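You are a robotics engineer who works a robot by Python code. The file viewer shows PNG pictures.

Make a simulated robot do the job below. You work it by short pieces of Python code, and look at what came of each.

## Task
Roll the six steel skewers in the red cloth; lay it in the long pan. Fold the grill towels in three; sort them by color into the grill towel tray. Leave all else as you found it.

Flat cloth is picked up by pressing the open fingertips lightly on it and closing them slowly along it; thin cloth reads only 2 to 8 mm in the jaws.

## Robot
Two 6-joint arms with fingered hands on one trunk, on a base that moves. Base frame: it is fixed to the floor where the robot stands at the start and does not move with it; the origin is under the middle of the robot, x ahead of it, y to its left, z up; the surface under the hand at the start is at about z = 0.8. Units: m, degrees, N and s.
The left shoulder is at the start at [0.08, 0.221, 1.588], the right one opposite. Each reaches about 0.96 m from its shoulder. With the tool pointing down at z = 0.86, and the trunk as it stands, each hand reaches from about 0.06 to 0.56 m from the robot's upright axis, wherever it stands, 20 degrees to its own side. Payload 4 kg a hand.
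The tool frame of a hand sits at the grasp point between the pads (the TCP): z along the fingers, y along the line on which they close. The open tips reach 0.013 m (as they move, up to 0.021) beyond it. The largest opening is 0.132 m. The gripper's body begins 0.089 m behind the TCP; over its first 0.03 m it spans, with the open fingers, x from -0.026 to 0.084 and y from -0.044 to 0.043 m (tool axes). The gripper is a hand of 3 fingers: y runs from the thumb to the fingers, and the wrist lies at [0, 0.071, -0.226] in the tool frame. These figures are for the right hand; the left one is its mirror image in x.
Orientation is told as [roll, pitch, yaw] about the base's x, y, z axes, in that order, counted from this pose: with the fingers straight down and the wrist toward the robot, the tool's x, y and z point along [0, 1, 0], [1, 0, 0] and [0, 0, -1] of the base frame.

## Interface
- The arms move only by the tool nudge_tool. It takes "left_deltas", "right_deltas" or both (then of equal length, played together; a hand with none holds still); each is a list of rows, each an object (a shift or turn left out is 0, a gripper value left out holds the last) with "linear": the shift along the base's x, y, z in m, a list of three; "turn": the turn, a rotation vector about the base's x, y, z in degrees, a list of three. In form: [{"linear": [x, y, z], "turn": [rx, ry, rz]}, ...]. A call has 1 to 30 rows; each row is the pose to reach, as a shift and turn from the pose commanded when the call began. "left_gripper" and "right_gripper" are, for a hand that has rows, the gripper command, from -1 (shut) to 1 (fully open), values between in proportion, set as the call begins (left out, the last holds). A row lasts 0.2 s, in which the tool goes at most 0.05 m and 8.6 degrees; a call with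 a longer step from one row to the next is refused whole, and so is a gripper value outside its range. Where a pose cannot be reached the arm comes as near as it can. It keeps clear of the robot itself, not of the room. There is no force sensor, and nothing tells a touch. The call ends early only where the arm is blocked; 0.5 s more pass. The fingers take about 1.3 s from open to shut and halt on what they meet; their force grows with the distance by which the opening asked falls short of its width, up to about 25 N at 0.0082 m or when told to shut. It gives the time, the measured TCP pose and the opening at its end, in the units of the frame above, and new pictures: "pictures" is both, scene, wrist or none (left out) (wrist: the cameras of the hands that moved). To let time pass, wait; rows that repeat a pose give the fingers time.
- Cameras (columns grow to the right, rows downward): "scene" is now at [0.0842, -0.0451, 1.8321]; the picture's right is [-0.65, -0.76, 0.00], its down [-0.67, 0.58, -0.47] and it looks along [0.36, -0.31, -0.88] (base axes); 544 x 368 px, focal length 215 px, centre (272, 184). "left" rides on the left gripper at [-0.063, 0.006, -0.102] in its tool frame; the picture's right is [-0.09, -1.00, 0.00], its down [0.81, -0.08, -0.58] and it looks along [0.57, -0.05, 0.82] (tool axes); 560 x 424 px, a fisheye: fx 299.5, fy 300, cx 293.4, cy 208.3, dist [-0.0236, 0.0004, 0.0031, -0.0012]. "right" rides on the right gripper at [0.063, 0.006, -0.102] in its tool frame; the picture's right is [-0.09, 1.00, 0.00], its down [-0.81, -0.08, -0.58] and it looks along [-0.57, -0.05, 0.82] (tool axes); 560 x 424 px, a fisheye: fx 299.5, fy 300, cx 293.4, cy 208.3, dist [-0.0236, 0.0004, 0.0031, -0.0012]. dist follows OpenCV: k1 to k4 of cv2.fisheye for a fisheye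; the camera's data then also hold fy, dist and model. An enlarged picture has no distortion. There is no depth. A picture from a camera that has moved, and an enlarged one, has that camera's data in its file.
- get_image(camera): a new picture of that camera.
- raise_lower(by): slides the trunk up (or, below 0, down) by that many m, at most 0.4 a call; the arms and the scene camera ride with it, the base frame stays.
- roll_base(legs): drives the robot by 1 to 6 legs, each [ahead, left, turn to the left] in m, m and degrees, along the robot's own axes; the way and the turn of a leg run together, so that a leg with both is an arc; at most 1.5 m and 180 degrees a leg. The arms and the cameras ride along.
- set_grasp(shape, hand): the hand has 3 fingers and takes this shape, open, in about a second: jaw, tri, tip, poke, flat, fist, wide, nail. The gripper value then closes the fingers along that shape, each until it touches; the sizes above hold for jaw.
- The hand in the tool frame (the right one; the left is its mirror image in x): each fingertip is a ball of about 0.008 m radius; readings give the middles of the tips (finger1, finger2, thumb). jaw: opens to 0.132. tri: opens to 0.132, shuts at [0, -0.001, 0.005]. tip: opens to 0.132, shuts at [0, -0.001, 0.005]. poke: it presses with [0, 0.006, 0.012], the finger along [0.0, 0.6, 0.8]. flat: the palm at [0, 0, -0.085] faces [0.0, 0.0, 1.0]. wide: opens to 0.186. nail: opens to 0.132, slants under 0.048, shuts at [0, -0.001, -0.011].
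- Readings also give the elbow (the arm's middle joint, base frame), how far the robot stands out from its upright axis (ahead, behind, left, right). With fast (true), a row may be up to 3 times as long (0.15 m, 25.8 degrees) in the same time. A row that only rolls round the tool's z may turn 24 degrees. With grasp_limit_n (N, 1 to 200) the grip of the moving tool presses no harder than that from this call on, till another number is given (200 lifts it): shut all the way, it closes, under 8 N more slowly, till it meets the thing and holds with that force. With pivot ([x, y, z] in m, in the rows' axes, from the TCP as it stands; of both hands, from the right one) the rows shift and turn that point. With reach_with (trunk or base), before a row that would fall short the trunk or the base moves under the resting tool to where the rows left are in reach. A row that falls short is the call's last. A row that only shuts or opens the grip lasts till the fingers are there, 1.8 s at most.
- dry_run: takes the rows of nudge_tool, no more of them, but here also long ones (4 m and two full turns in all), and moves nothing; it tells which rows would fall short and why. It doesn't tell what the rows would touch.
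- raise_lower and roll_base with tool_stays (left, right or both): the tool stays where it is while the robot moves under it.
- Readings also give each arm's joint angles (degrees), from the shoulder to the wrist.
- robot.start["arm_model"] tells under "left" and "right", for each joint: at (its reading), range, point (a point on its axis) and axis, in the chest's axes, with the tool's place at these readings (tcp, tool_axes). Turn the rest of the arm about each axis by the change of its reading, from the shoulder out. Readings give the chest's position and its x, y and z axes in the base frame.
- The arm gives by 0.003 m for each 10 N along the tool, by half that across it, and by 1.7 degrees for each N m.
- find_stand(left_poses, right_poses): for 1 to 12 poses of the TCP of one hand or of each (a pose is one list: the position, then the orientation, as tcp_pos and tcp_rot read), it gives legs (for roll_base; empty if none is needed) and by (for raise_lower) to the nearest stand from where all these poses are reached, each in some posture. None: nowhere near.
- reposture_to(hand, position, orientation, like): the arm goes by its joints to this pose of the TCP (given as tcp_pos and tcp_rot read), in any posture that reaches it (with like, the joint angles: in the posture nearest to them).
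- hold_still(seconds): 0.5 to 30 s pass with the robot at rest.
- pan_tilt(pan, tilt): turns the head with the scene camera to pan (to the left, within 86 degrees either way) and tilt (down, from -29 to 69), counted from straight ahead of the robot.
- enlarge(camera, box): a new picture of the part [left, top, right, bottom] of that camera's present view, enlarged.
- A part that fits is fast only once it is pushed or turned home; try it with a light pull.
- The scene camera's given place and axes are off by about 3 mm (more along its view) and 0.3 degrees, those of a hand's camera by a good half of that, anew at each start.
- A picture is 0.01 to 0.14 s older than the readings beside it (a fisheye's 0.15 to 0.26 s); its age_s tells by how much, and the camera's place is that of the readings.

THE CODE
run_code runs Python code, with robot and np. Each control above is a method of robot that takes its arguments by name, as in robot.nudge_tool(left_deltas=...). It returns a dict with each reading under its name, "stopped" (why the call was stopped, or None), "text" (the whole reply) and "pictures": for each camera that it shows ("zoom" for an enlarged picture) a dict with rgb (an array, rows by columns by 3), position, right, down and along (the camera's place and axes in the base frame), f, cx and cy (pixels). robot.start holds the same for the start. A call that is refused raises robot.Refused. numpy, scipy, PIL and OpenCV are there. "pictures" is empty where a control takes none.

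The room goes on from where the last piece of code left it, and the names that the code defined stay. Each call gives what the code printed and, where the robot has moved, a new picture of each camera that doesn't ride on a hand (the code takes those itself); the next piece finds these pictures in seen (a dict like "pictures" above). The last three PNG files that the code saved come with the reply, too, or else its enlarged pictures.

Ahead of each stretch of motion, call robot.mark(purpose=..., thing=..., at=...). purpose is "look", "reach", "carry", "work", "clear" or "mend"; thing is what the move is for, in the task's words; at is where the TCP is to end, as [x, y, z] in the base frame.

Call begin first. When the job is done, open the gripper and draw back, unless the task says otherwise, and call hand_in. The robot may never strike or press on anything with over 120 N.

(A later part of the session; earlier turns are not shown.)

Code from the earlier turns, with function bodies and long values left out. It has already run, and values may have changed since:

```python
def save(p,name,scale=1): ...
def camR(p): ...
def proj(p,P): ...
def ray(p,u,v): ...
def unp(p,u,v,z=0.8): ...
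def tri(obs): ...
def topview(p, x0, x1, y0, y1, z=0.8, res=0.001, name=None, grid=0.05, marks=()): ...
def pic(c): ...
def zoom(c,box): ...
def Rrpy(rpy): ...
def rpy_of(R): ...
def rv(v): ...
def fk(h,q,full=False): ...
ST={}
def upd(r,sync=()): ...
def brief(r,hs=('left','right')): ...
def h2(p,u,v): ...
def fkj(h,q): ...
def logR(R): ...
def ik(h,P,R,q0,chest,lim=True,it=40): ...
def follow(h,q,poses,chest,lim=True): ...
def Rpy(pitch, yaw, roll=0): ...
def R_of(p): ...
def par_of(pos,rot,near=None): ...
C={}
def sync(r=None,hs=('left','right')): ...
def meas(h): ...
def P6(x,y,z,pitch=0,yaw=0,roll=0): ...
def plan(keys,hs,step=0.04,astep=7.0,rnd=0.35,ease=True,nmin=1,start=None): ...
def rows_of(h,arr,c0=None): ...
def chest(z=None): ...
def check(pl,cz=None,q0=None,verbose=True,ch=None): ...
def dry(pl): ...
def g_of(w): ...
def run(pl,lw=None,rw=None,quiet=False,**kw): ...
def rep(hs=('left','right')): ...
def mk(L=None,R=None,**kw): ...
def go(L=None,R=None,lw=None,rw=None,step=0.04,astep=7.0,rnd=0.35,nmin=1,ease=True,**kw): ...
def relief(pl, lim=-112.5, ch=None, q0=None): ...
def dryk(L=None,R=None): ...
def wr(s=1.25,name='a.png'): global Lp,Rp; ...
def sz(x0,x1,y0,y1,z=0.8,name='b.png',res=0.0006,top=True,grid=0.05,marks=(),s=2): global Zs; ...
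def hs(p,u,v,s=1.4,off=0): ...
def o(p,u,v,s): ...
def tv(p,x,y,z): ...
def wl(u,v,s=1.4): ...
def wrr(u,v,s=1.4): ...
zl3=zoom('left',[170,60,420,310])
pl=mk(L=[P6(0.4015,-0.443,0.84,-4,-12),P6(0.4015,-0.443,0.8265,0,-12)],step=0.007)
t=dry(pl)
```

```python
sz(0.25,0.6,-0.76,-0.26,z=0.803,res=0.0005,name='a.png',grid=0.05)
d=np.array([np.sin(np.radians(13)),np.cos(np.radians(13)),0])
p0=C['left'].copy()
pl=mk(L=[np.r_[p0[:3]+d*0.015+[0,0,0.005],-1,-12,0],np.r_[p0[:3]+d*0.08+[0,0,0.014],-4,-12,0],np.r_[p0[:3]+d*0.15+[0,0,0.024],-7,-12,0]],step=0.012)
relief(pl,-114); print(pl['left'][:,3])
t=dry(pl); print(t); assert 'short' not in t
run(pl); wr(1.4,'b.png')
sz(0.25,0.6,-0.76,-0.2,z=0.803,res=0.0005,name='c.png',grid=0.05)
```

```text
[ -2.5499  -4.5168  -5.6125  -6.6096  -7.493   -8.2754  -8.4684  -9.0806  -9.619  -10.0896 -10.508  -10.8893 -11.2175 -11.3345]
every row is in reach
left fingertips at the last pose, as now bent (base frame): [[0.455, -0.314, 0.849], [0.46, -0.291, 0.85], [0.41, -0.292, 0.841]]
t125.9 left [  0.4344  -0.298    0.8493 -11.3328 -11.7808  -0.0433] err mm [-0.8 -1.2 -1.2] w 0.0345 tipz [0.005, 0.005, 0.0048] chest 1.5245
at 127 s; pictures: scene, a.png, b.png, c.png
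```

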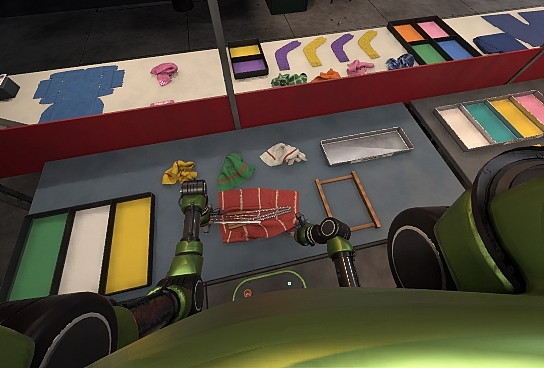

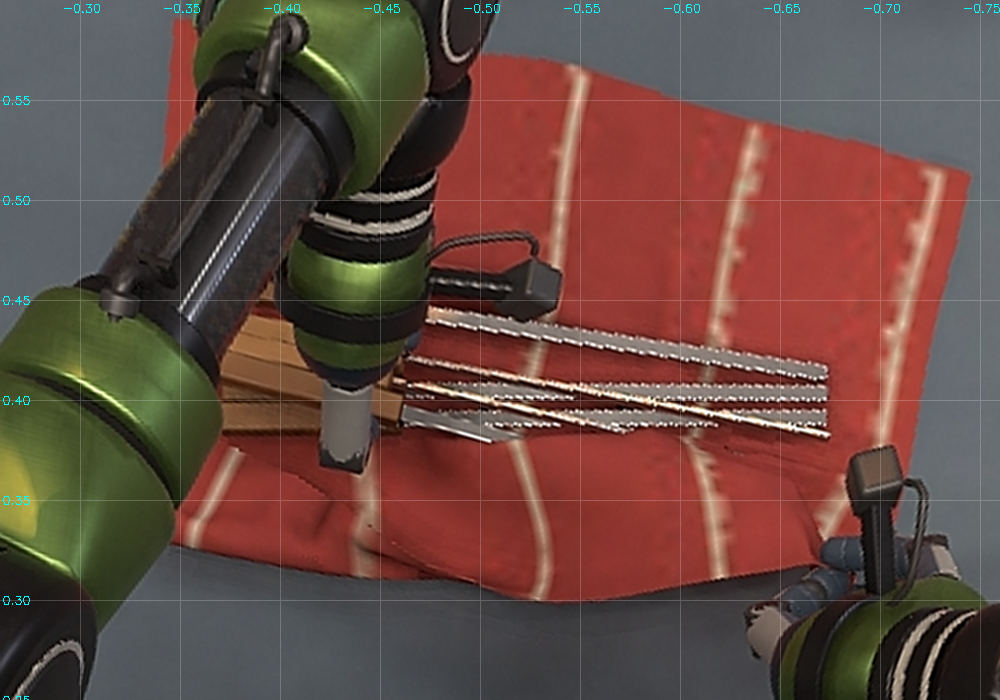

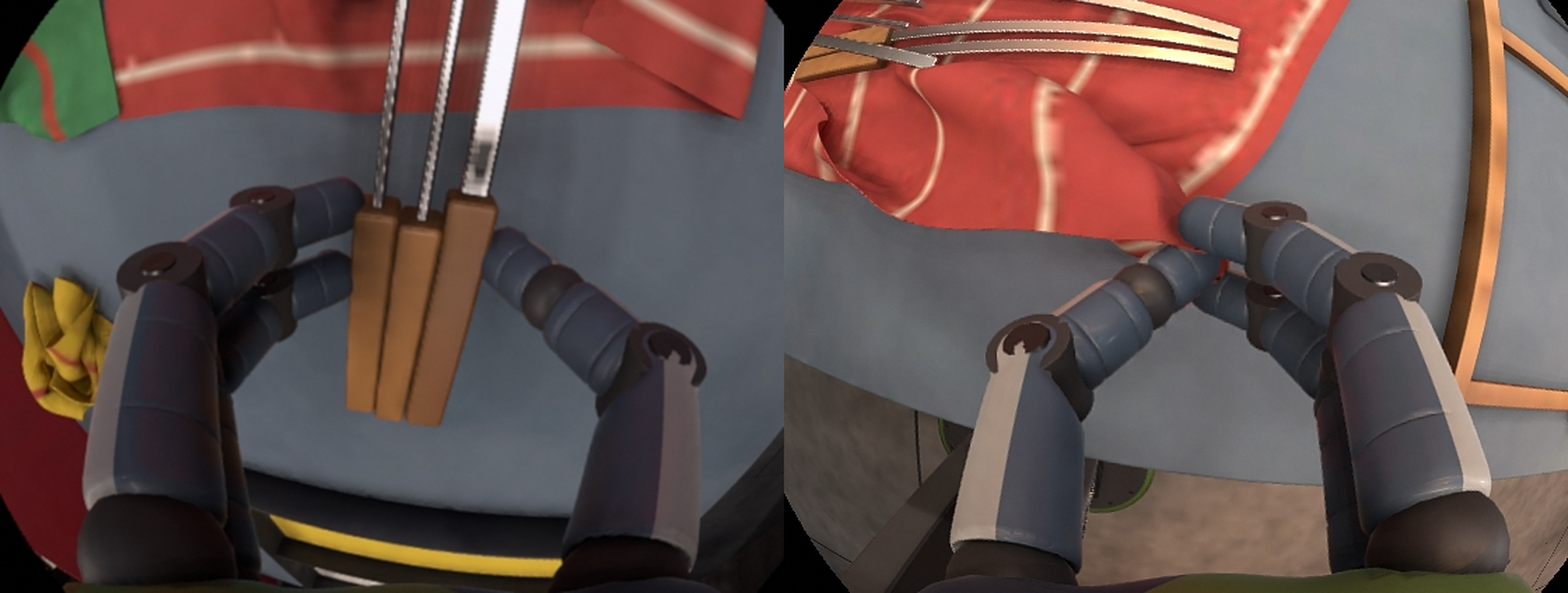

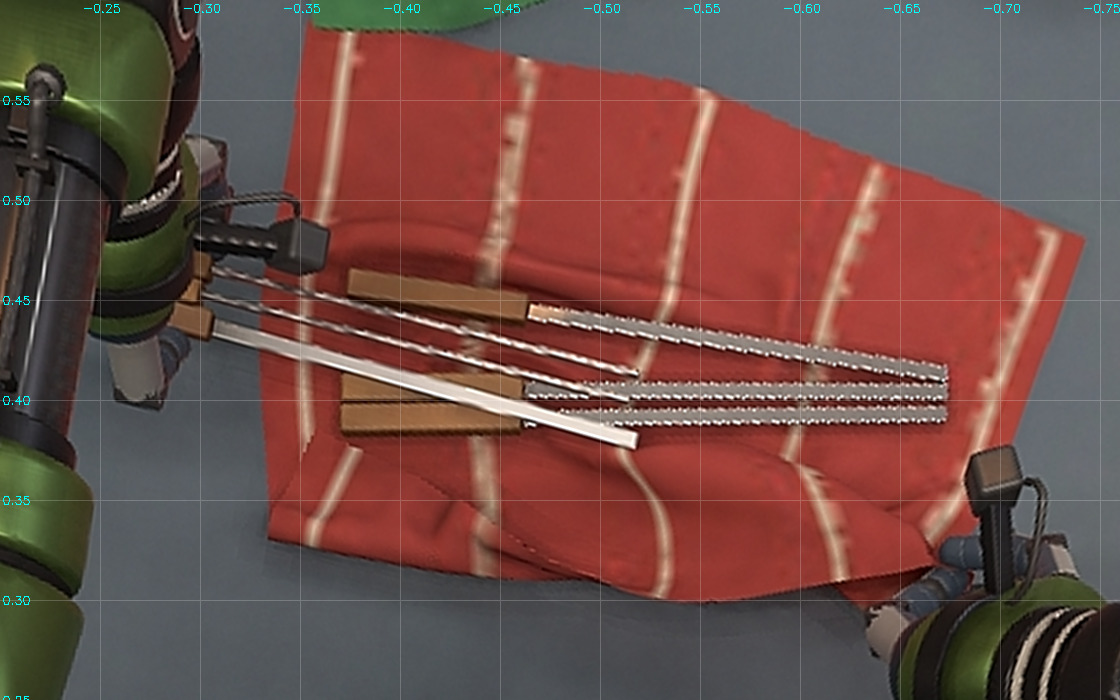

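```python
robot.mark(purpose='mend',thing='red cloth',at=[0.195,-0.645,0.825])
for pt in (-45,-35,-25):
  for x in (0.18,0.195,0.21):
    print(pt,x,dryk(R=[P6(0.25,-0.655,0.875,-32,-45),P6(0.22,-0.65,0.85,pt,-20),P6(x,-0.645,0.825,pt,-12)])[:100])
```

```text
-45 0.18 every row is in reach
-45 0.195 every row is in reach
-45 0.21 every row is in reach
-35 0.18 every row is in reach
-35 0.195 every row is in reach
-35 0.21 every row is in reach
-25 0.18 every row is in reach
-25 0.195 every row is in reach
-25 0.21 every row is in reach
at 128 s; pictures: scene
```

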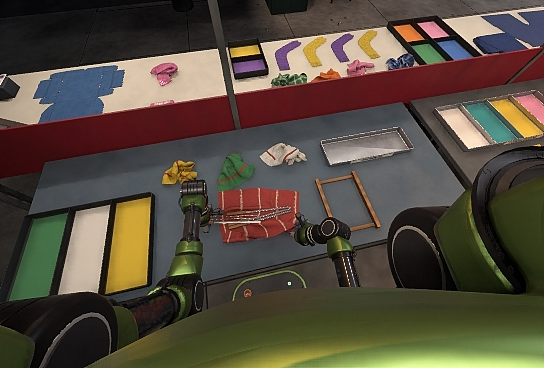

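```python
pl=mk(R=[P6(0.25,-0.655,0.878,-32,-48),P6(0.215,-0.65,0.855,-38,-22),P6(0.19,-0.645,0.828,-42,-12)],
      L=[P6(0.44,-0.27,0.865,-15,-8),P6(0.44,-0.24,0.875,-16,-2),P6(0.44,-0.21,0.885,-18,5)],step=0.015,astep=5)
relief(pl,-114)
t=dry(pl); print(t); assert 'short' not in t
run(pl); wr(1.4,'b.png')
sz(0.12,0.62,-0.8,-0.24,z=0.803,res=0.0006,name='c.png',grid=0.05)
```

```text
every row is in reach
left fingertips at the last pose, as now bent (base frame): [[0.463, -0.221, 0.887], [0.462, -0.197, 0.887], [0.415, -0.213, 0.872]]
right fingertips at the last pose, as now bent (base frame): [[0.196, -0.633, 0.829], [0.195, -0.656, 0.825], [0.191, -0.643, 0.824]]
t134.8 left [  0.4383  -0.2109   0.8837 -17.9778   5.0212  -0.0699] err mm [-1.7 -0.9 -1.3] w 0.0345 tipz [0.005, 0.005, 0.0048] chest 1.5245
t134.8 right [  0.1882  -0.6449   0.8287 -41.713  -11.5721   0.6797] err mm [-1.8  0.1  0.7] w 0.0000 tipz [0.0037, 0.0053, 0.0038] chest 1.5245
at 136 s; pictures: scene, b.png, c.png
```

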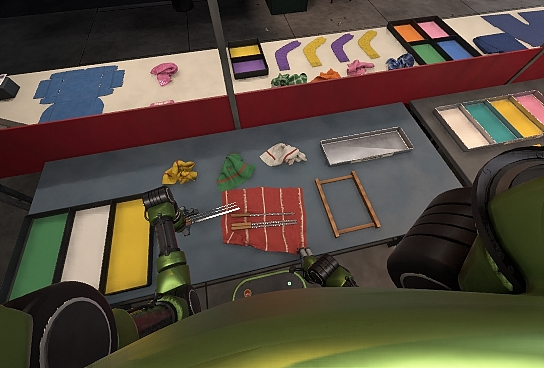

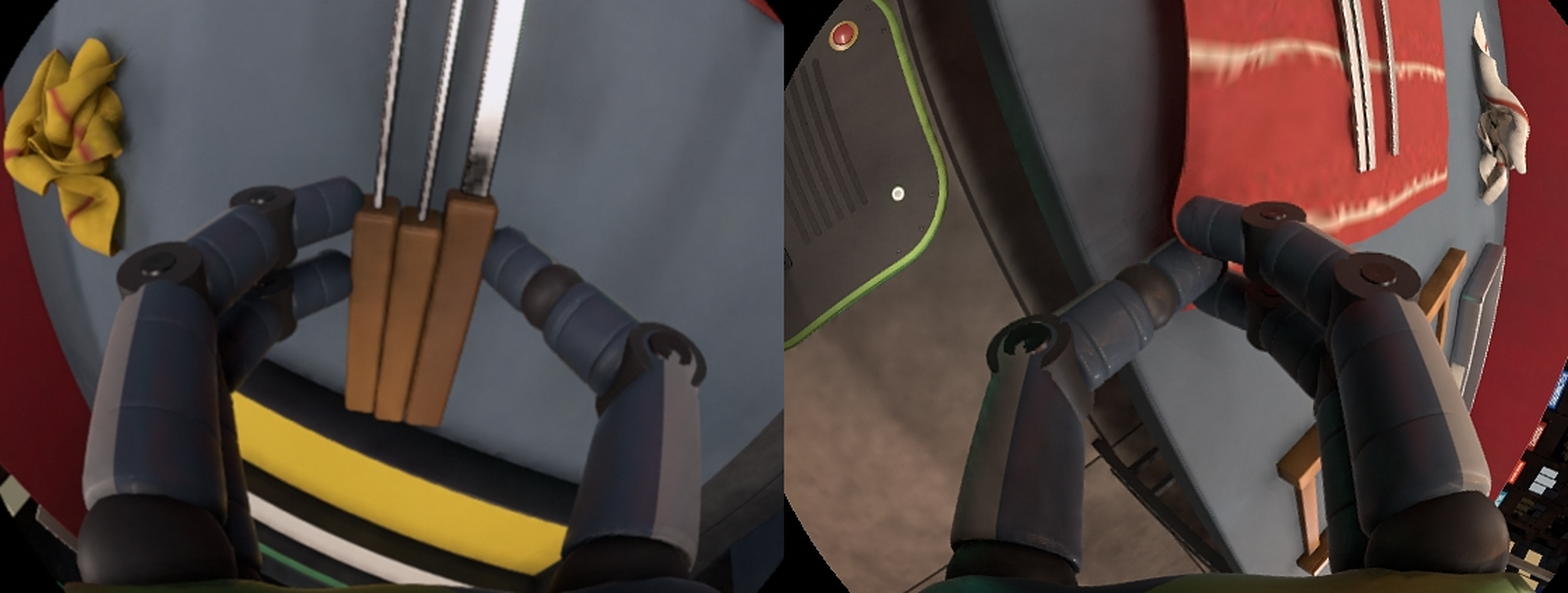

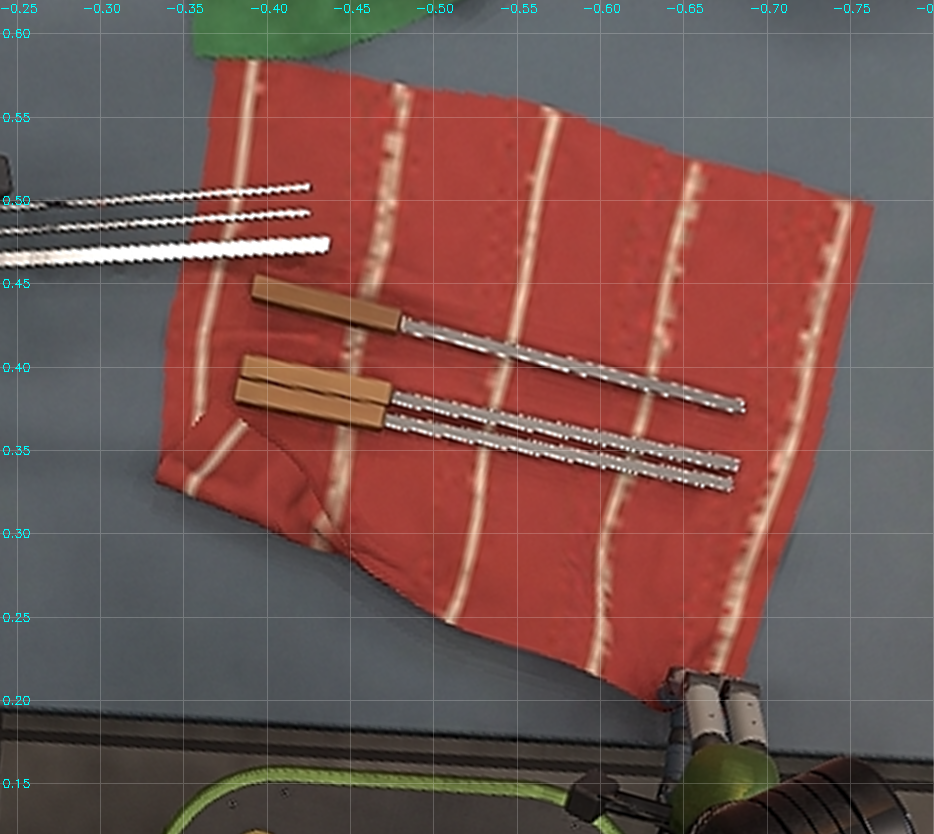

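```python
go(R=[P6(0.188,-0.645,0.829,-42,-12)],rw=0.04,nmin=2)
pl=mk(R=[P6(0.178,-0.645,0.84,-42,-12),P6(0.20,-0.63,0.885,-30,-12),P6(0.33,-0.52,0.885,-16,-12),P6(0.405,-0.452,0.862,-7,-11)],step=0.035)
relief(pl,-114)
t=dry(pl); print(t); assert 'short' not in t
robot.mark(purpose='mend',thing='steel skewers',at=[0.405,-0.452,0.815])
run(pl,rw=0.085); wr(1.4,'b.png')
sz(0.12,0.62,-0.8,-0.24,z=0.803,res=0.0006,name='c.png',grid=0.05)
topview(Rp,0.3,0.52,-0.72,-0.36,z=0.811,res=0.0004,name='a.png',grid=0.02)
```

```text
t139.2 right [  0.1883  -0.6451   0.8301 -41.713  -11.5721   0.6797] err mm [ 0.3 -0.1  1.1] w 0.0402 tipz [0.0049, 0.005, 0.0025] chest 1.5244
every row is in reach
right fingertips at the last pose, as now bent (base frame): [[0.435, -0.444, 0.861], [0.43, -0.468, 0.86], [0.379, -0.446, 0.856]]
t142.2 right [  0.4032  -0.4495   0.8633  -6.7641 -10.9006   0.2177] err mm [-1.8  2.5  1.3] w 0.0854 tipz [0.0049, 0.0044, 0.004] chest 1.5246
at 144 s; pictures: scene, b.png, c.png, a.png
```

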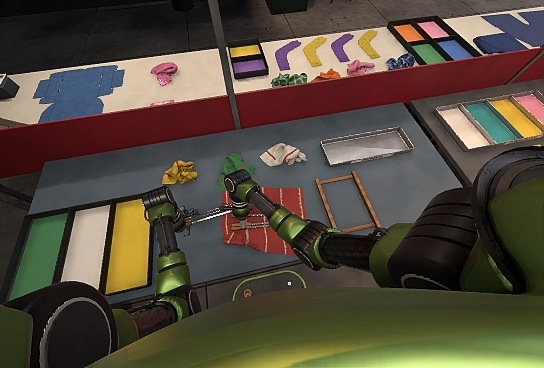

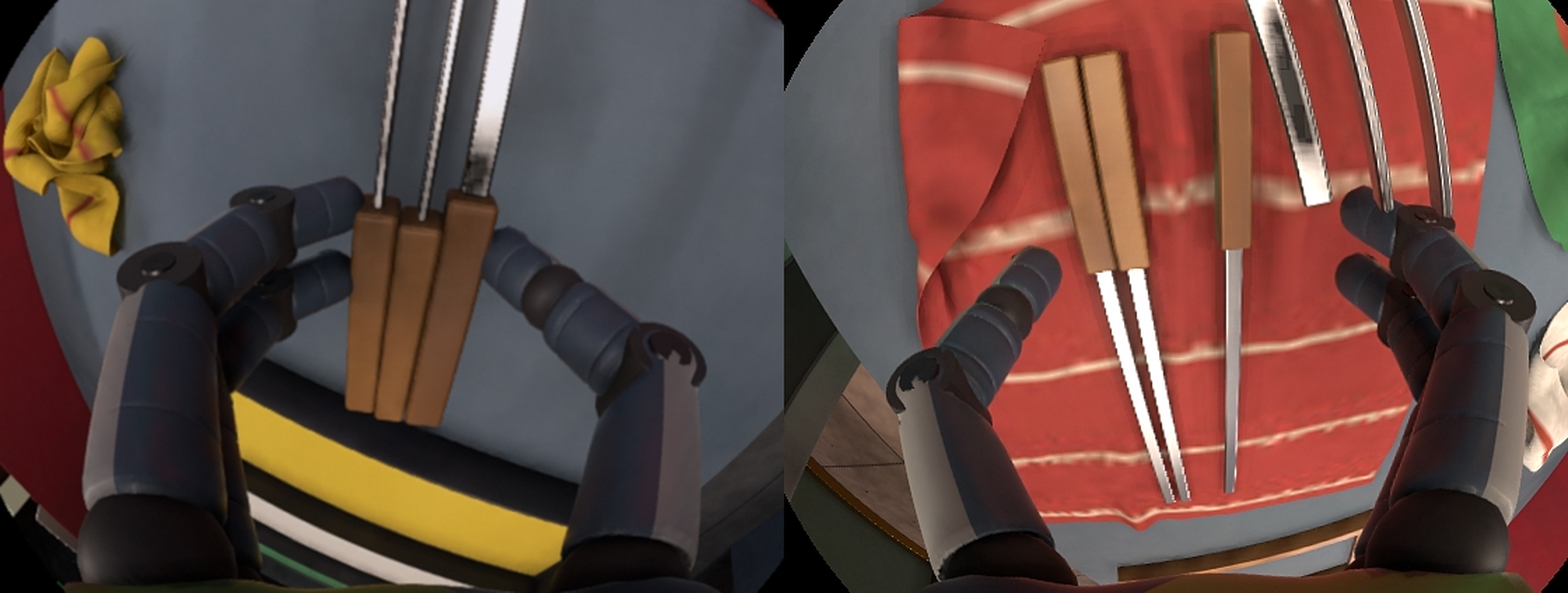

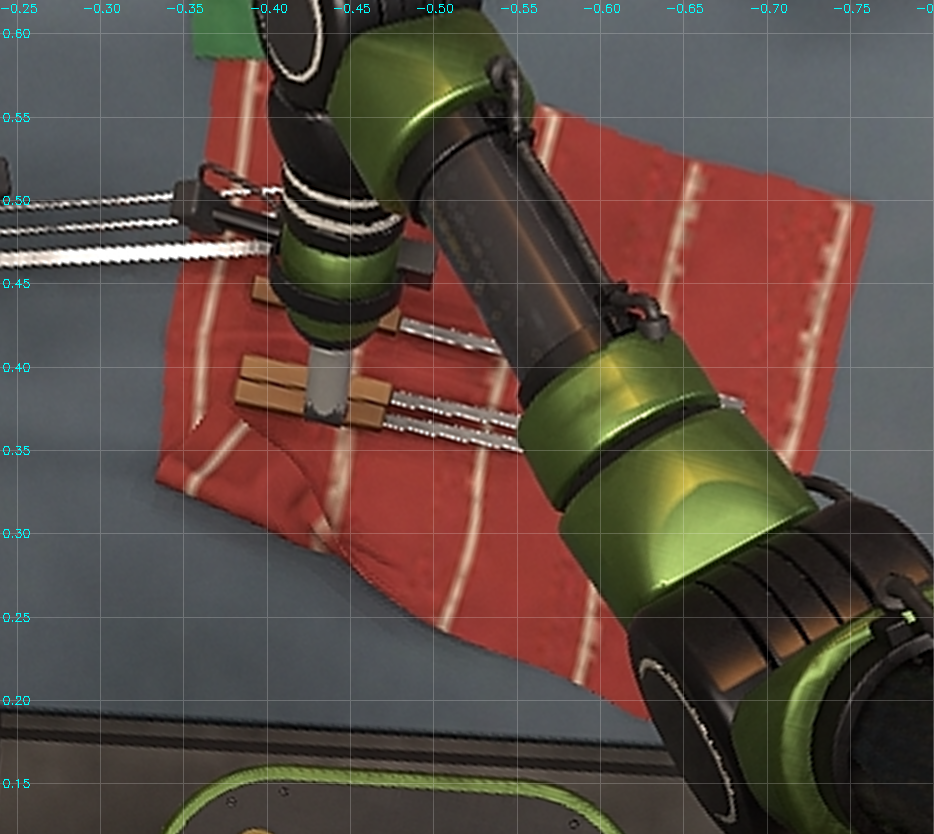

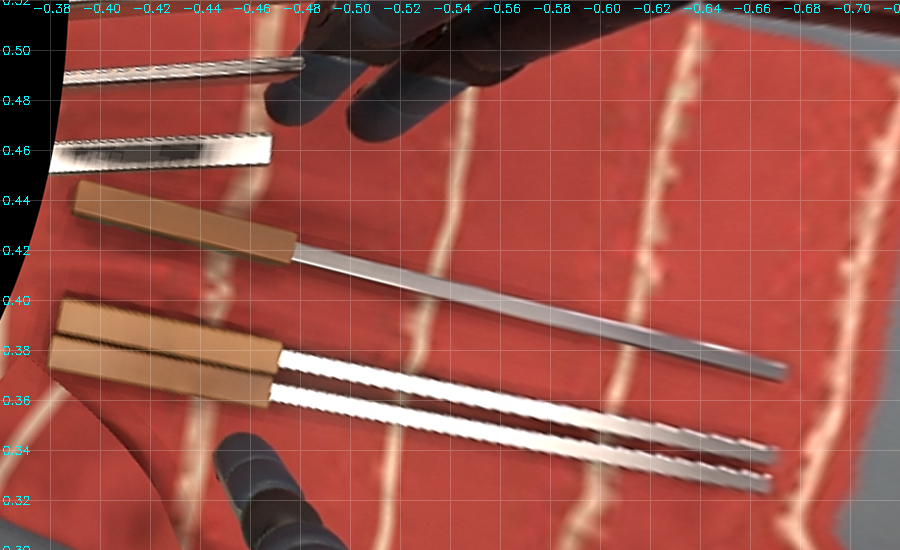

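```python
sync()
pl=mk(L=[P6(0.44,-0.17,0.888,-18,5),P6(0.44,-0.13,0.89,-18,5)],R=[P6(0.401,-0.452,0.845,-4,-11),P6(0.3978,-0.454,0.8153,0,-11)],step=0.012)
pl['right'][:3]=C['right']+(pl['right'][:3]-C['right'])*np.array([0.2,0.5,0.8])[:,None]
t=dry(pl); print(t); assert 'short' not in t
run(pl,rw=0.083)
go(R=[C['right']],rw=0,grasp_limit_n=10); print(ST['right_fingertips']); wr(1.4,'b.png')
print(dryk(R=[P6(0.453,-0.471,0.82,0,-12),P6(0.453,-0.471,0.815,0,-12),P6(0.453,-0.471,0.815,-2,-12)]))
```

```text
every row is in reach
left fingertips at the last pose, as now bent (base frame): [[0.464, -0.142, 0.893], [0.463, -0.118, 0.892], [0.416, -0.134, 0.878]]
right fingertips at the last pose, as now bent (base frame): [[0.451, -0.453, 0.809], [0.447, -0.477, 0.809], [0.348, -0.445, 0.81]]
t147.9 left [  0.4419  -0.1303   0.8897 -18.0863   5.0937  -0.1329] err mm [ 1.9 -0.3 -0.3] w 0.0345 tipz [0.005, 0.005, 0.0048] chest 1.5246
t147.9 right [  0.4011  -0.4551   0.8146  -0.2754 -11.0006  -0.1554] err mm [ 3.3 -1.1 -0.7] w 0.0832 tipz [0.0052, 0.005, 0.0037] chest 1.5246
t148.9 right [  0.401   -0.4552   0.8148  -0.1772 -11.0004  -0.1363] err mm [ 3.2 -1.2 -0.5] w 0.0654 tipz [0.0051, 0.004, 0.0032] chest 1.5246
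[[0.0118, 0.0398, 0.0051], [-0.0118, 0.04, 0.004], [0.0001, -0.0417, 0.0032]]
every row is in reach
at 150 s; pictures: scene, b.png
```

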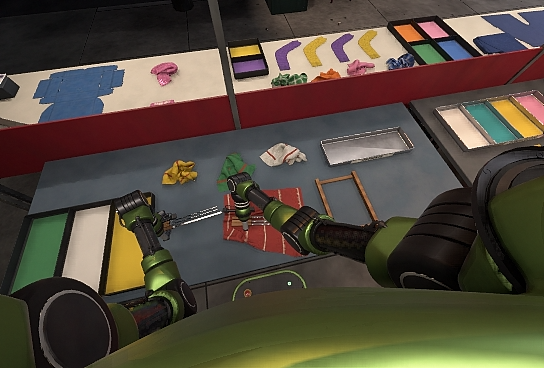

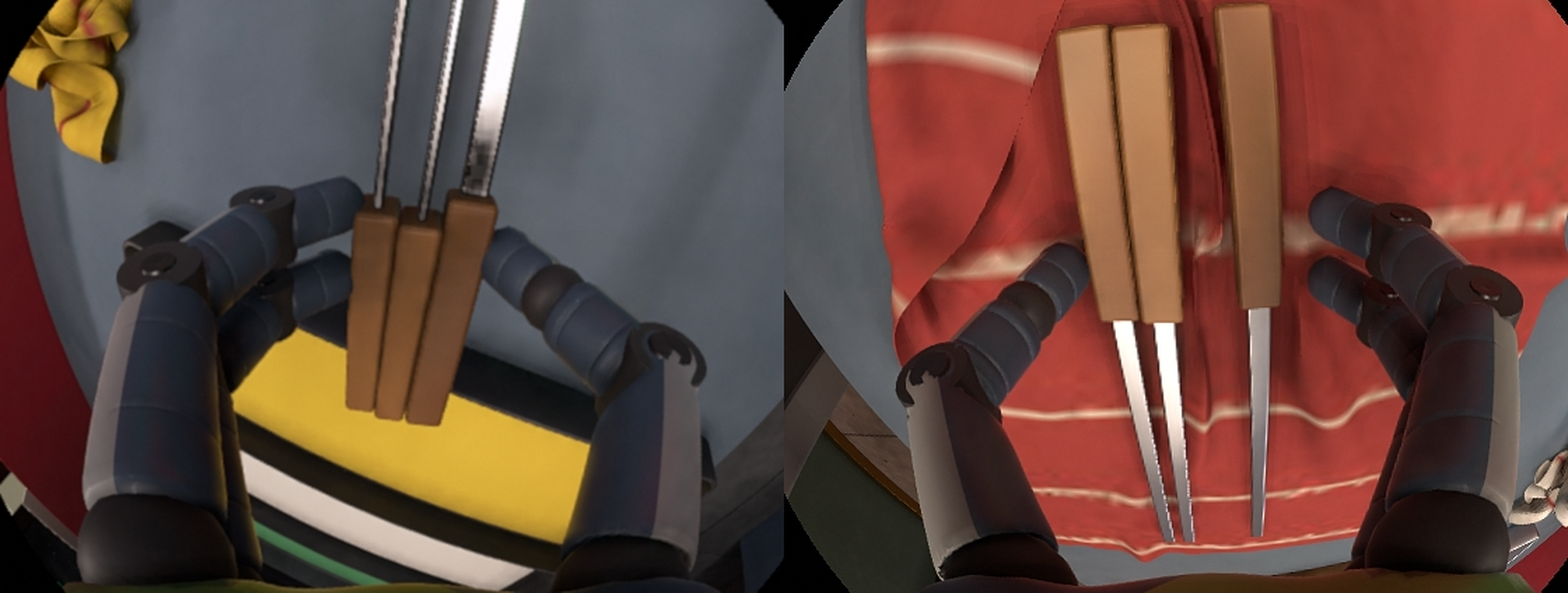

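```python
r=robot.get_image(camera='right'); print(r['text'][:900]); save(r['pictures']['right'],'a.png',2)
```

```text
taken
at 152 s; pictures: a.png
```

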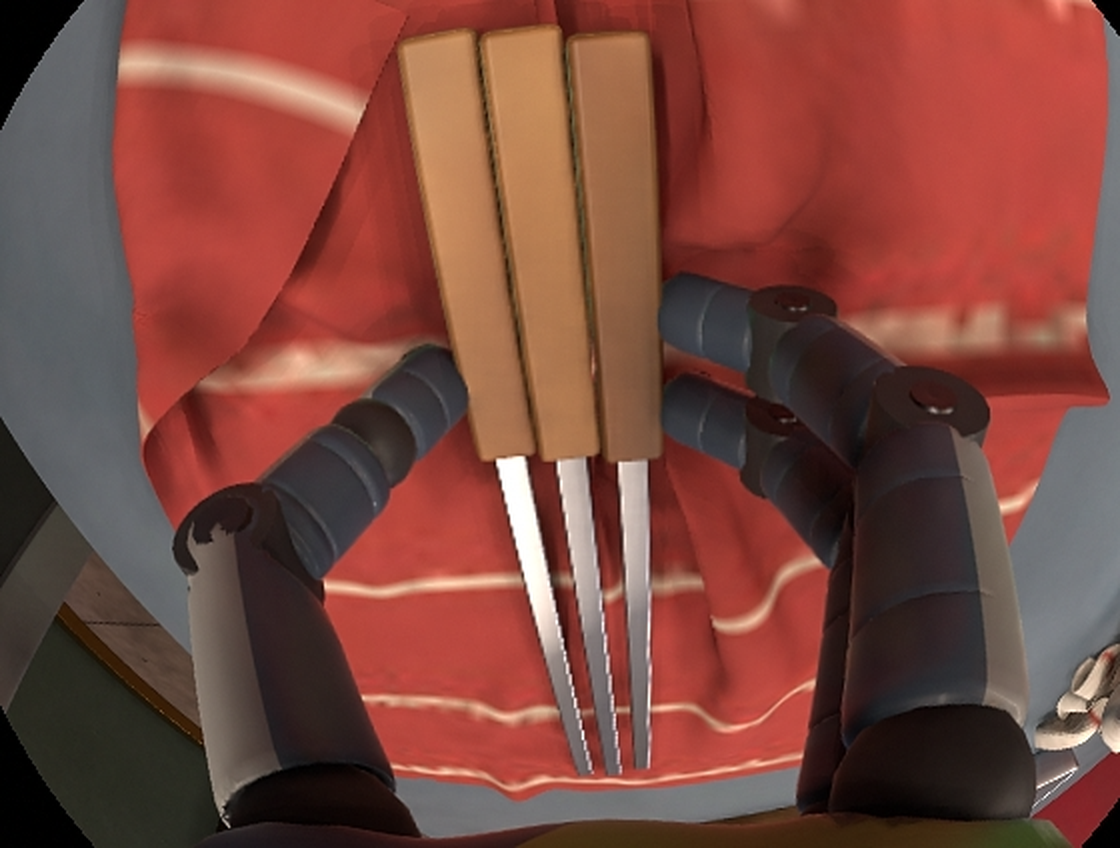

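```python
p=C['right'].copy()
pl=mk(R=[p+[0,0,0.003,0,0,0],p+[0.008,-0.002,0.022,0,0,0]],step=0.005)
t=dry(pl); print(t); assert 'short' not in t
run(pl,rw=0,grasp_limit_n=14); print(ST['right_fingertips']); Rp=pic('right'); save(Rp,'a.png',2)
sz(0.12,0.62,-0.8,-0.24,z=0.803,res=0.0006,name='c.png',grid=0.05)
```

```text
every row is in reach
right fingertips at the last pose, as now bent (base frame): [[0.43, -0.45, 0.831], [0.426, -0.473, 0.831], [0.374, -0.451, 0.833]]
t156.9 right [  0.4071  -0.4566   0.8372  -0.1772 -11.0004  -0.1363] err mm [ 1.3 -0.6 -0.1] w 0.0384 tipz [0.0043, 0.0045, 0.0025] chest 1.5238
[[0.0123, 0.0203, 0.0043], [-0.0117, 0.0213, 0.0045], [-0.0002, -0.0329, 0.0025]]
at 158 s; pictures: scene, a.png, c.png
```

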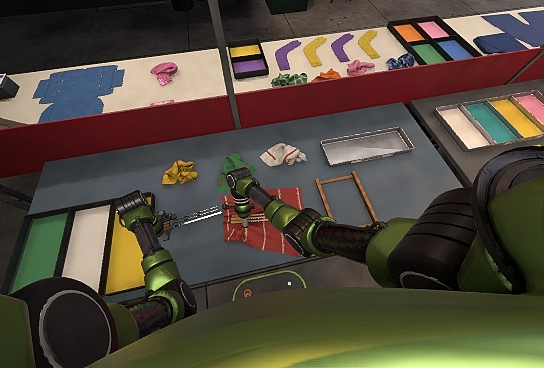

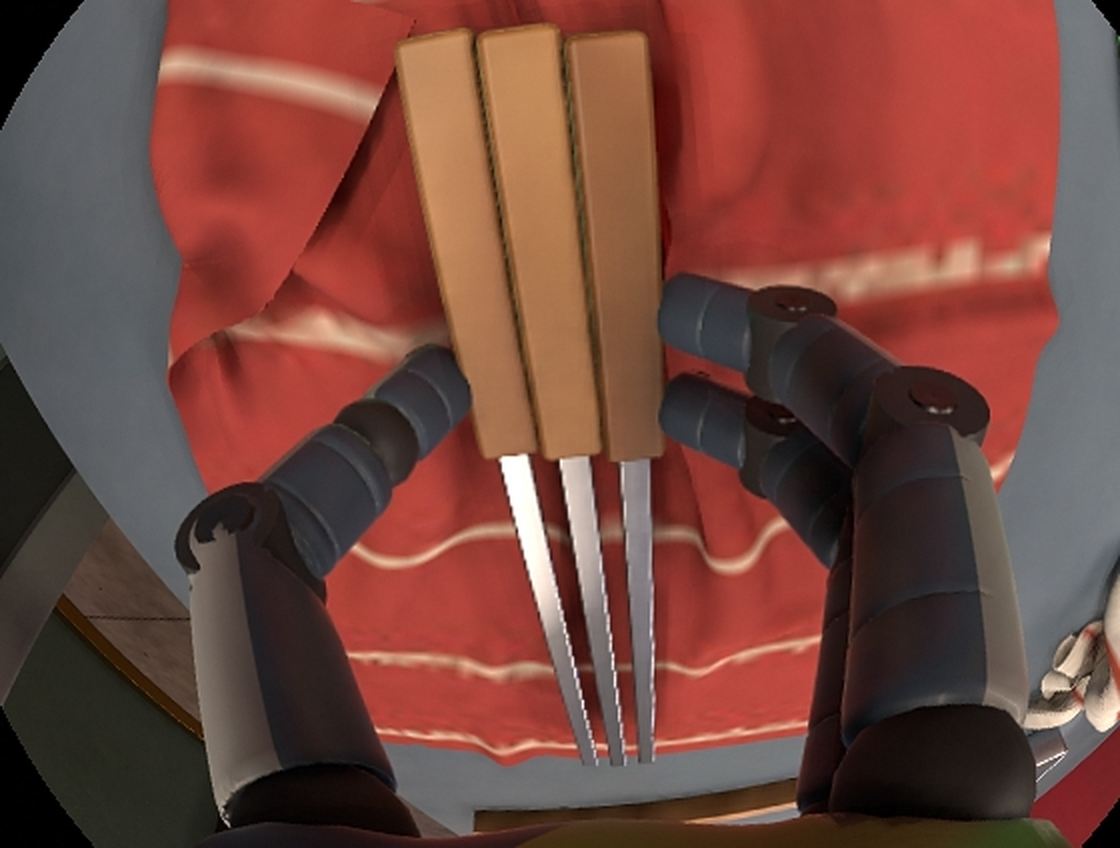

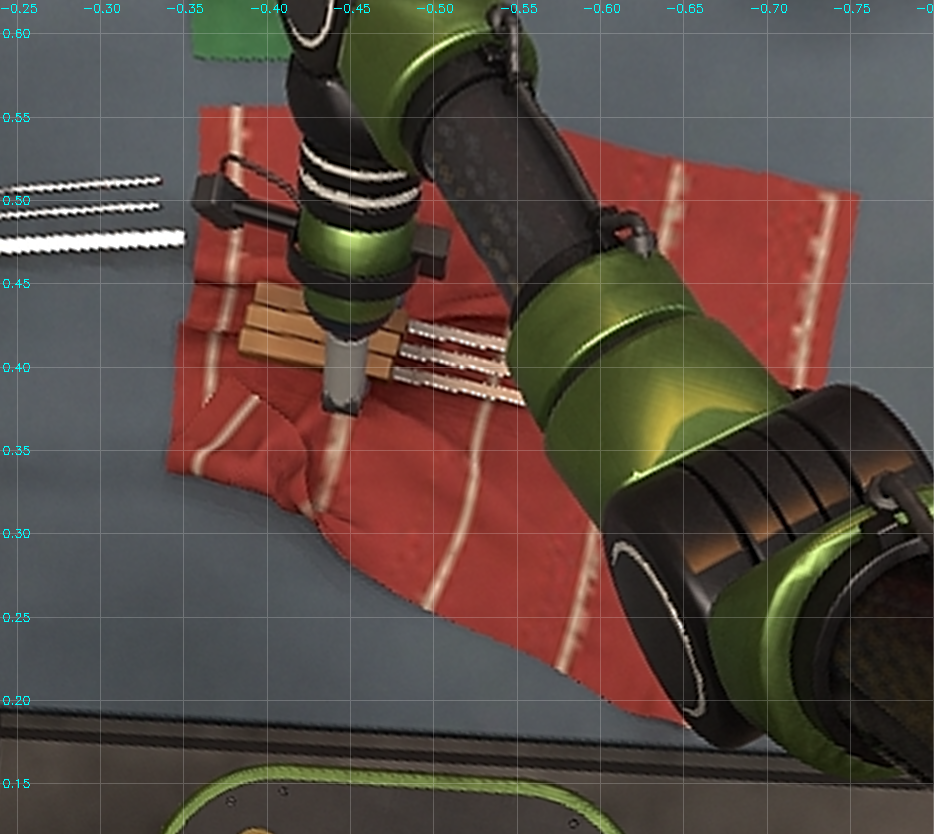

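```python
pl=mk(R=[P6(0.418,-0.462,0.828,0,-6),P6(0.422,-0.464,0.8165,0,-4.5)],step=0.006)
t=dry(pl); print(t); assert 'short' not in t
run(pl)
go(R=[C['right']+[0,0,0.001,0,0,0]],rw=0.058,grasp_limit_n=200,nmin=3)
pl=mk(R=[P6(0.421,-0.464,0.845,-2,-4.5),P6(0.39,-0.45,0.87,-8,-10)],step=0.02)
relief(pl,-114); t=dry(pl); print(t); assert 'short' not in t
run(pl); Rp=pic('right'); save(Rp,'a.png',2)
sz(0.12,0.62,-0.8,-0.24,z=0.803,res=0.0006,name='c.png',grid=0.05)
topview(Rp,0.25,0.6,-0.76,-0.33,z=0.803,res=0.0005,name='b.png',grid=0.05)
```

```text
every row is in reach
right fingertips at the last pose, as now bent (base frame): [[0.444, -0.455, 0.81], [0.443, -0.479, 0.81], [0.391, -0.463, 0.812]]
t161.8 right [ 0.424  -0.465   0.8147  0.008  -4.6    -0.0997] err mm [ 2.  -1.  -1.8] w 0.0388 tipz [0.0043, 0.0044, 0.0025] chest 1.5238
t163.2 right [ 0.4243 -0.4664  0.8159  0.016  -4.6    -0.1994] err mm [ 2.3 -2.4 -1.6] w 0.0585 tipz [0.0052, 0.0047, 0.004] chest 1.5238
every row is in reach
right fingertips at the last pose, as now bent (base frame): [[0.43, -0.446, 0.869], [0.426, -0.47, 0.869], [0.354, -0.445, 0.86]]
t164.9 right [ 0.3903 -0.4512  0.8706 -8.0863 -9.9306 -0.2047] err mm [ 0.3 -1.2  0.6] w 0.0585 tipz [0.0052, 0.0047, 0.004] chest 1.5243
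at 166 s; pictures: scene, a.png, c.png, b.png
```

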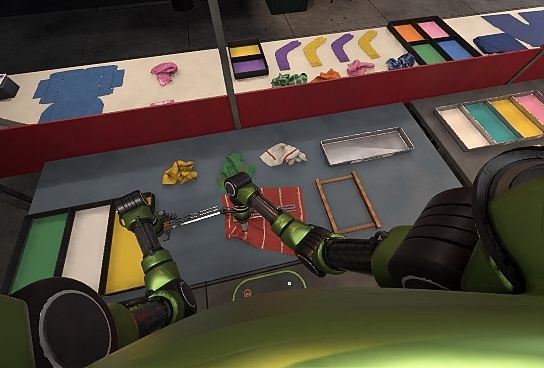

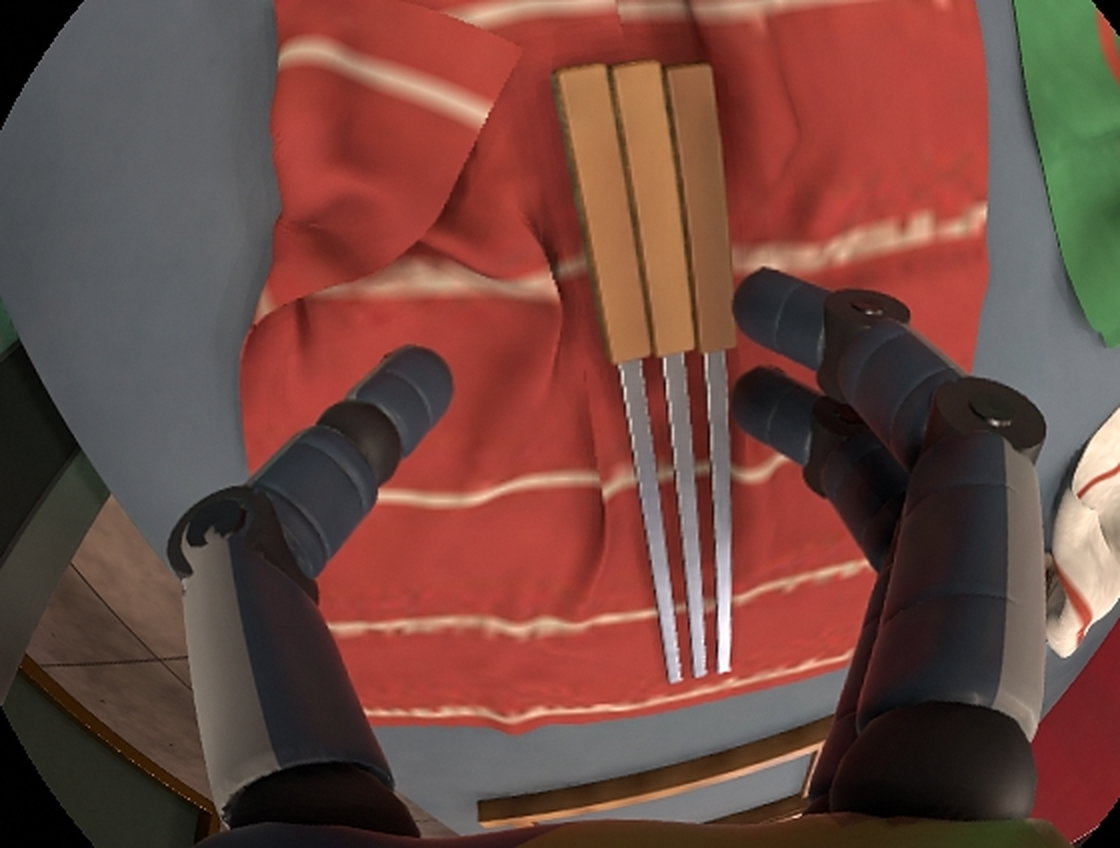

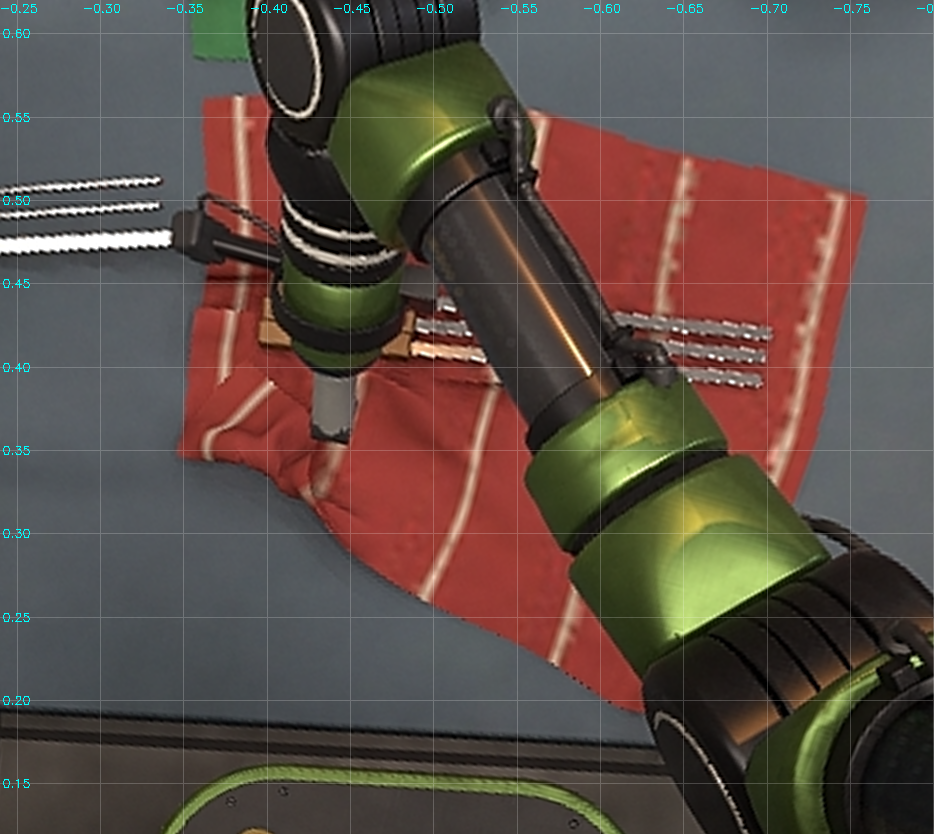

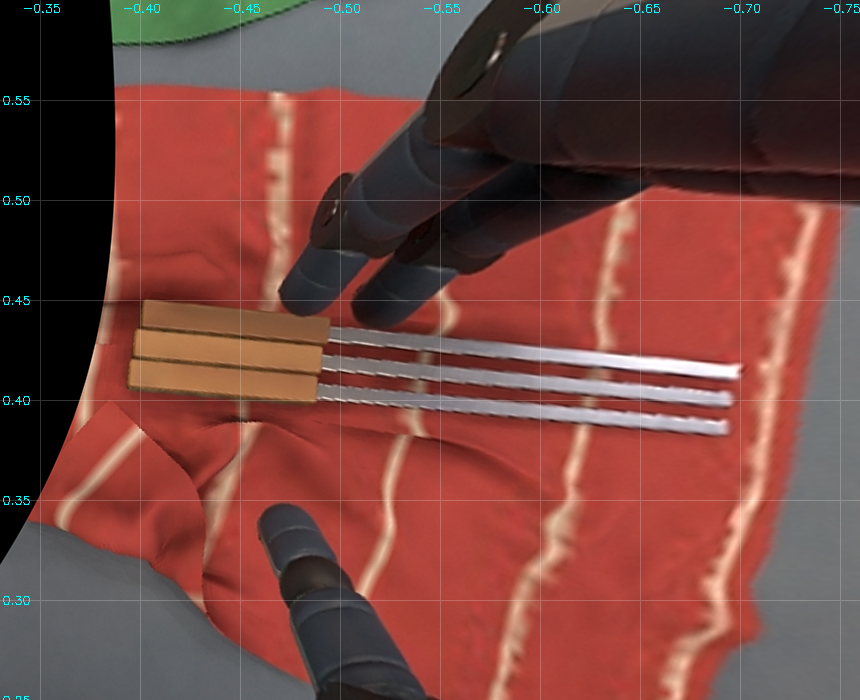

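```python
Z1=sz(0.28,0.42,-0.48,-0.33,z=0.81,top=False,name='a.png',s=2.2)
zr=zoom('right',[90,0,300,210]); save(zr,'b.png',1.8)
```

```text
at 169 s; pictures: a.png, b.png
```

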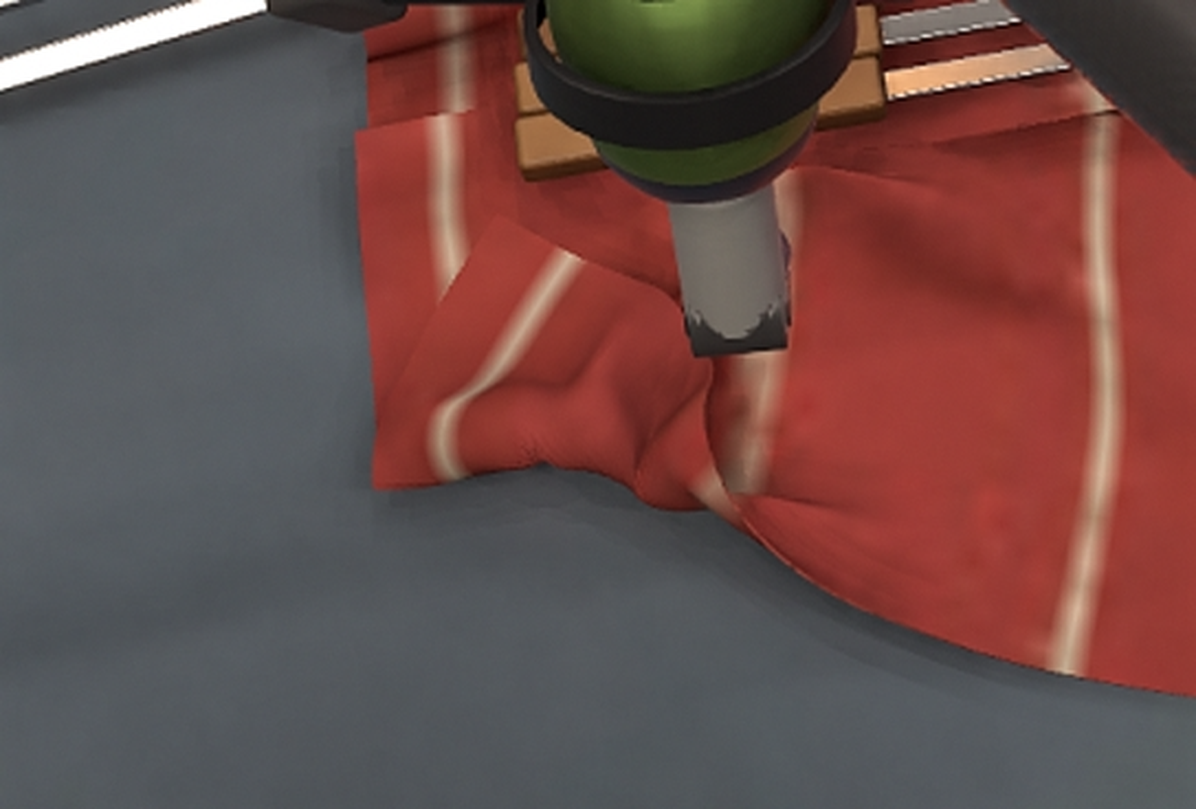

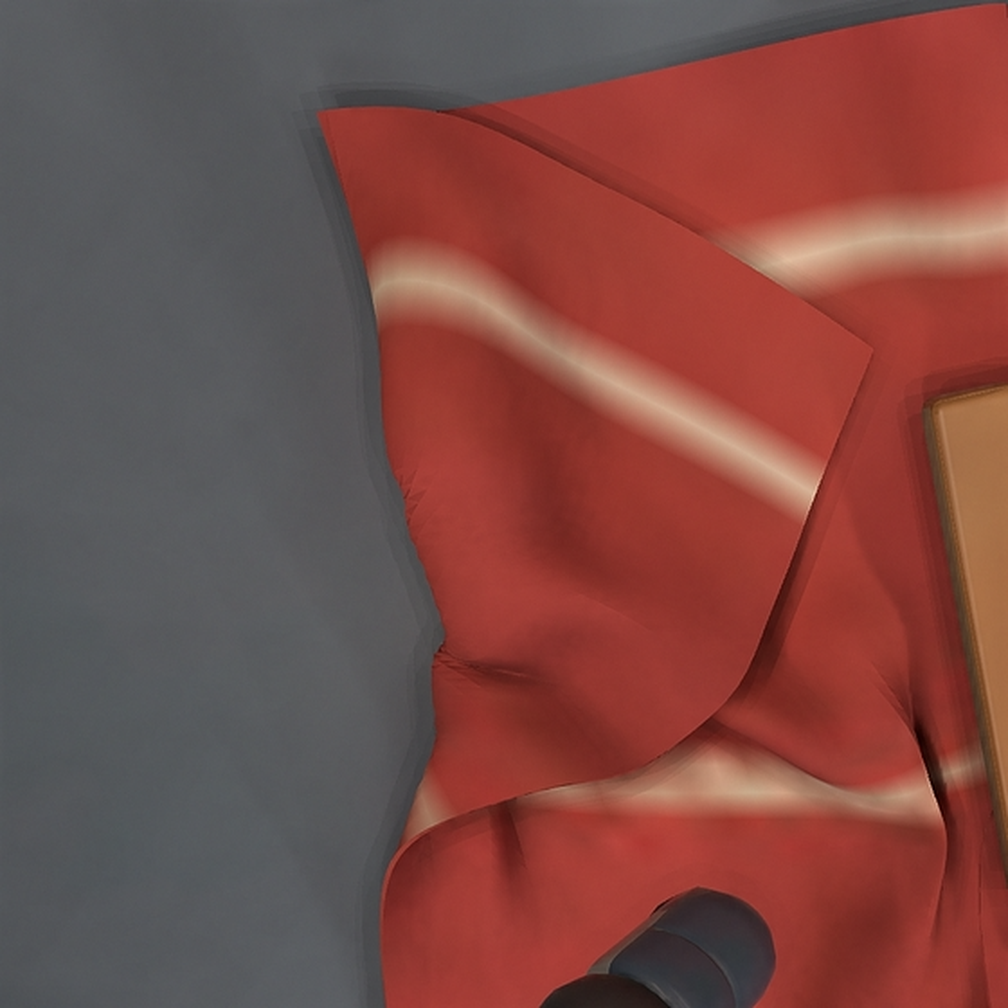

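```python
pts={'corner':[o(zr,873,348,1.8),o(Z1,499,216,2.2)],'stripe1 end':[o(zr,813,492,1.8),o(Z1,572,254,2.2)],'fold':[o(zr,320,113,1.8),o(Z1,373,489,2.2)],
'bend':[o(zr,738,690,1.8),o(Z1,677,300,2.2)],'stripe2 end':[o(zr,437,822,1.8),o(Z1,735,505,2.2)],'dimple':[o(zr,410,505,1.8),o(Z1,535,450,2.2)],'dimple2':[o(zr,443,652,1.8),o(Z1,637,475,2.2)],'pleat':[o(zr,935,800,1.8),o(Z1,793,170,2.2)]}
for k,v in pts.items(): X,e=tri(v); print(k,X,np.round(e,1))
```

```text
corner [ 0.4015 -0.387   0.8079] [8.1 3.5]
stripe1 end [ 0.3868 -0.4022  0.8083] [8.4 4.1]
fold [ 0.3436 -0.3471  0.8118] [6.2 1.7]
bend [ 0.3657 -0.4248  0.8169] [8.3 4.4]
stripe2 end [ 0.3129 -0.4283  0.8232] [6.9 3.5]
dimple [ 0.3368 -0.3873  0.8297] [5.7 2.1]
dimple2 [ 0.3269 -0.4068  0.8201] [11.2  5. ]
pleat [ 0.3921 -0.4582  0.8044] [10.4  6.8]
at 169 s; pictures: none, as the robot has not moved
```

```python
robot.mark(purpose='mend',thing='red cloth',at=[0.352,-0.424,0.818])
sync()
pl=mk(L=[P6(0.45,-0.08,0.89,-18,5),P6(0.455,-0.05,0.89,-18,5),P6(0.455,-0.045,0.89,-18,5)],R=[P6(0.375,-0.44,0.865,-6,-30),P6(0.353,-0.425,0.845,0,-65),P6(0.352,-0.424,0.818,0,-68)],step=0.015)
t=dry(pl); print(t); assert 'short' not in t
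run(pl,rw=0.036); wr(1.4,'a.png')
go(R=[C['right']],rw=0); print(ST['right_fingertips']); wr(1.4,'b.png')
```

```text
every row is in reach
left fingertips at the last pose, as now bent (base frame): [[0.476, -0.057, 0.893], [0.475, -0.033, 0.893], [0.429, -0.049, 0.879]]
right fingertips at the last pose, as now bent (base frame): [[0.378, -0.454, 0.811], [0.356, -0.463, 0.811], [0.339, -0.388, 0.812]]
t172.4 left [  0.4544  -0.0472   0.8909 -17.7277   4.8978   0.4433] err mm [-0.6 -2.2  0.9] w 0.0345 tipz [0.005, 0.005, 0.0048] chest 1.5243
t172.4 right [  0.3525  -0.4234   0.8163  -0.1676 -68.      -0.148 ] err mm [ 0.5  0.6 -1.7] w 0.0361 tipz [0.0051, 0.0049, 0.0037] chest 1.5243
t174.2 right [  0.3525  -0.4234   0.8161  -0.1676 -68.      -0.148 ] err mm [ 0.5  0.6 -1.9] w 0.0197 tipz [0.005, 0.0051, 0.0044] chest 1.5243
[[0.0122, 0.0159, 0.005], [-0.0118, 0.0184, 0.0051], [0.0, -0.0184, 0.0044]]
at 175 s; pictures: scene, a.png, b.png
```

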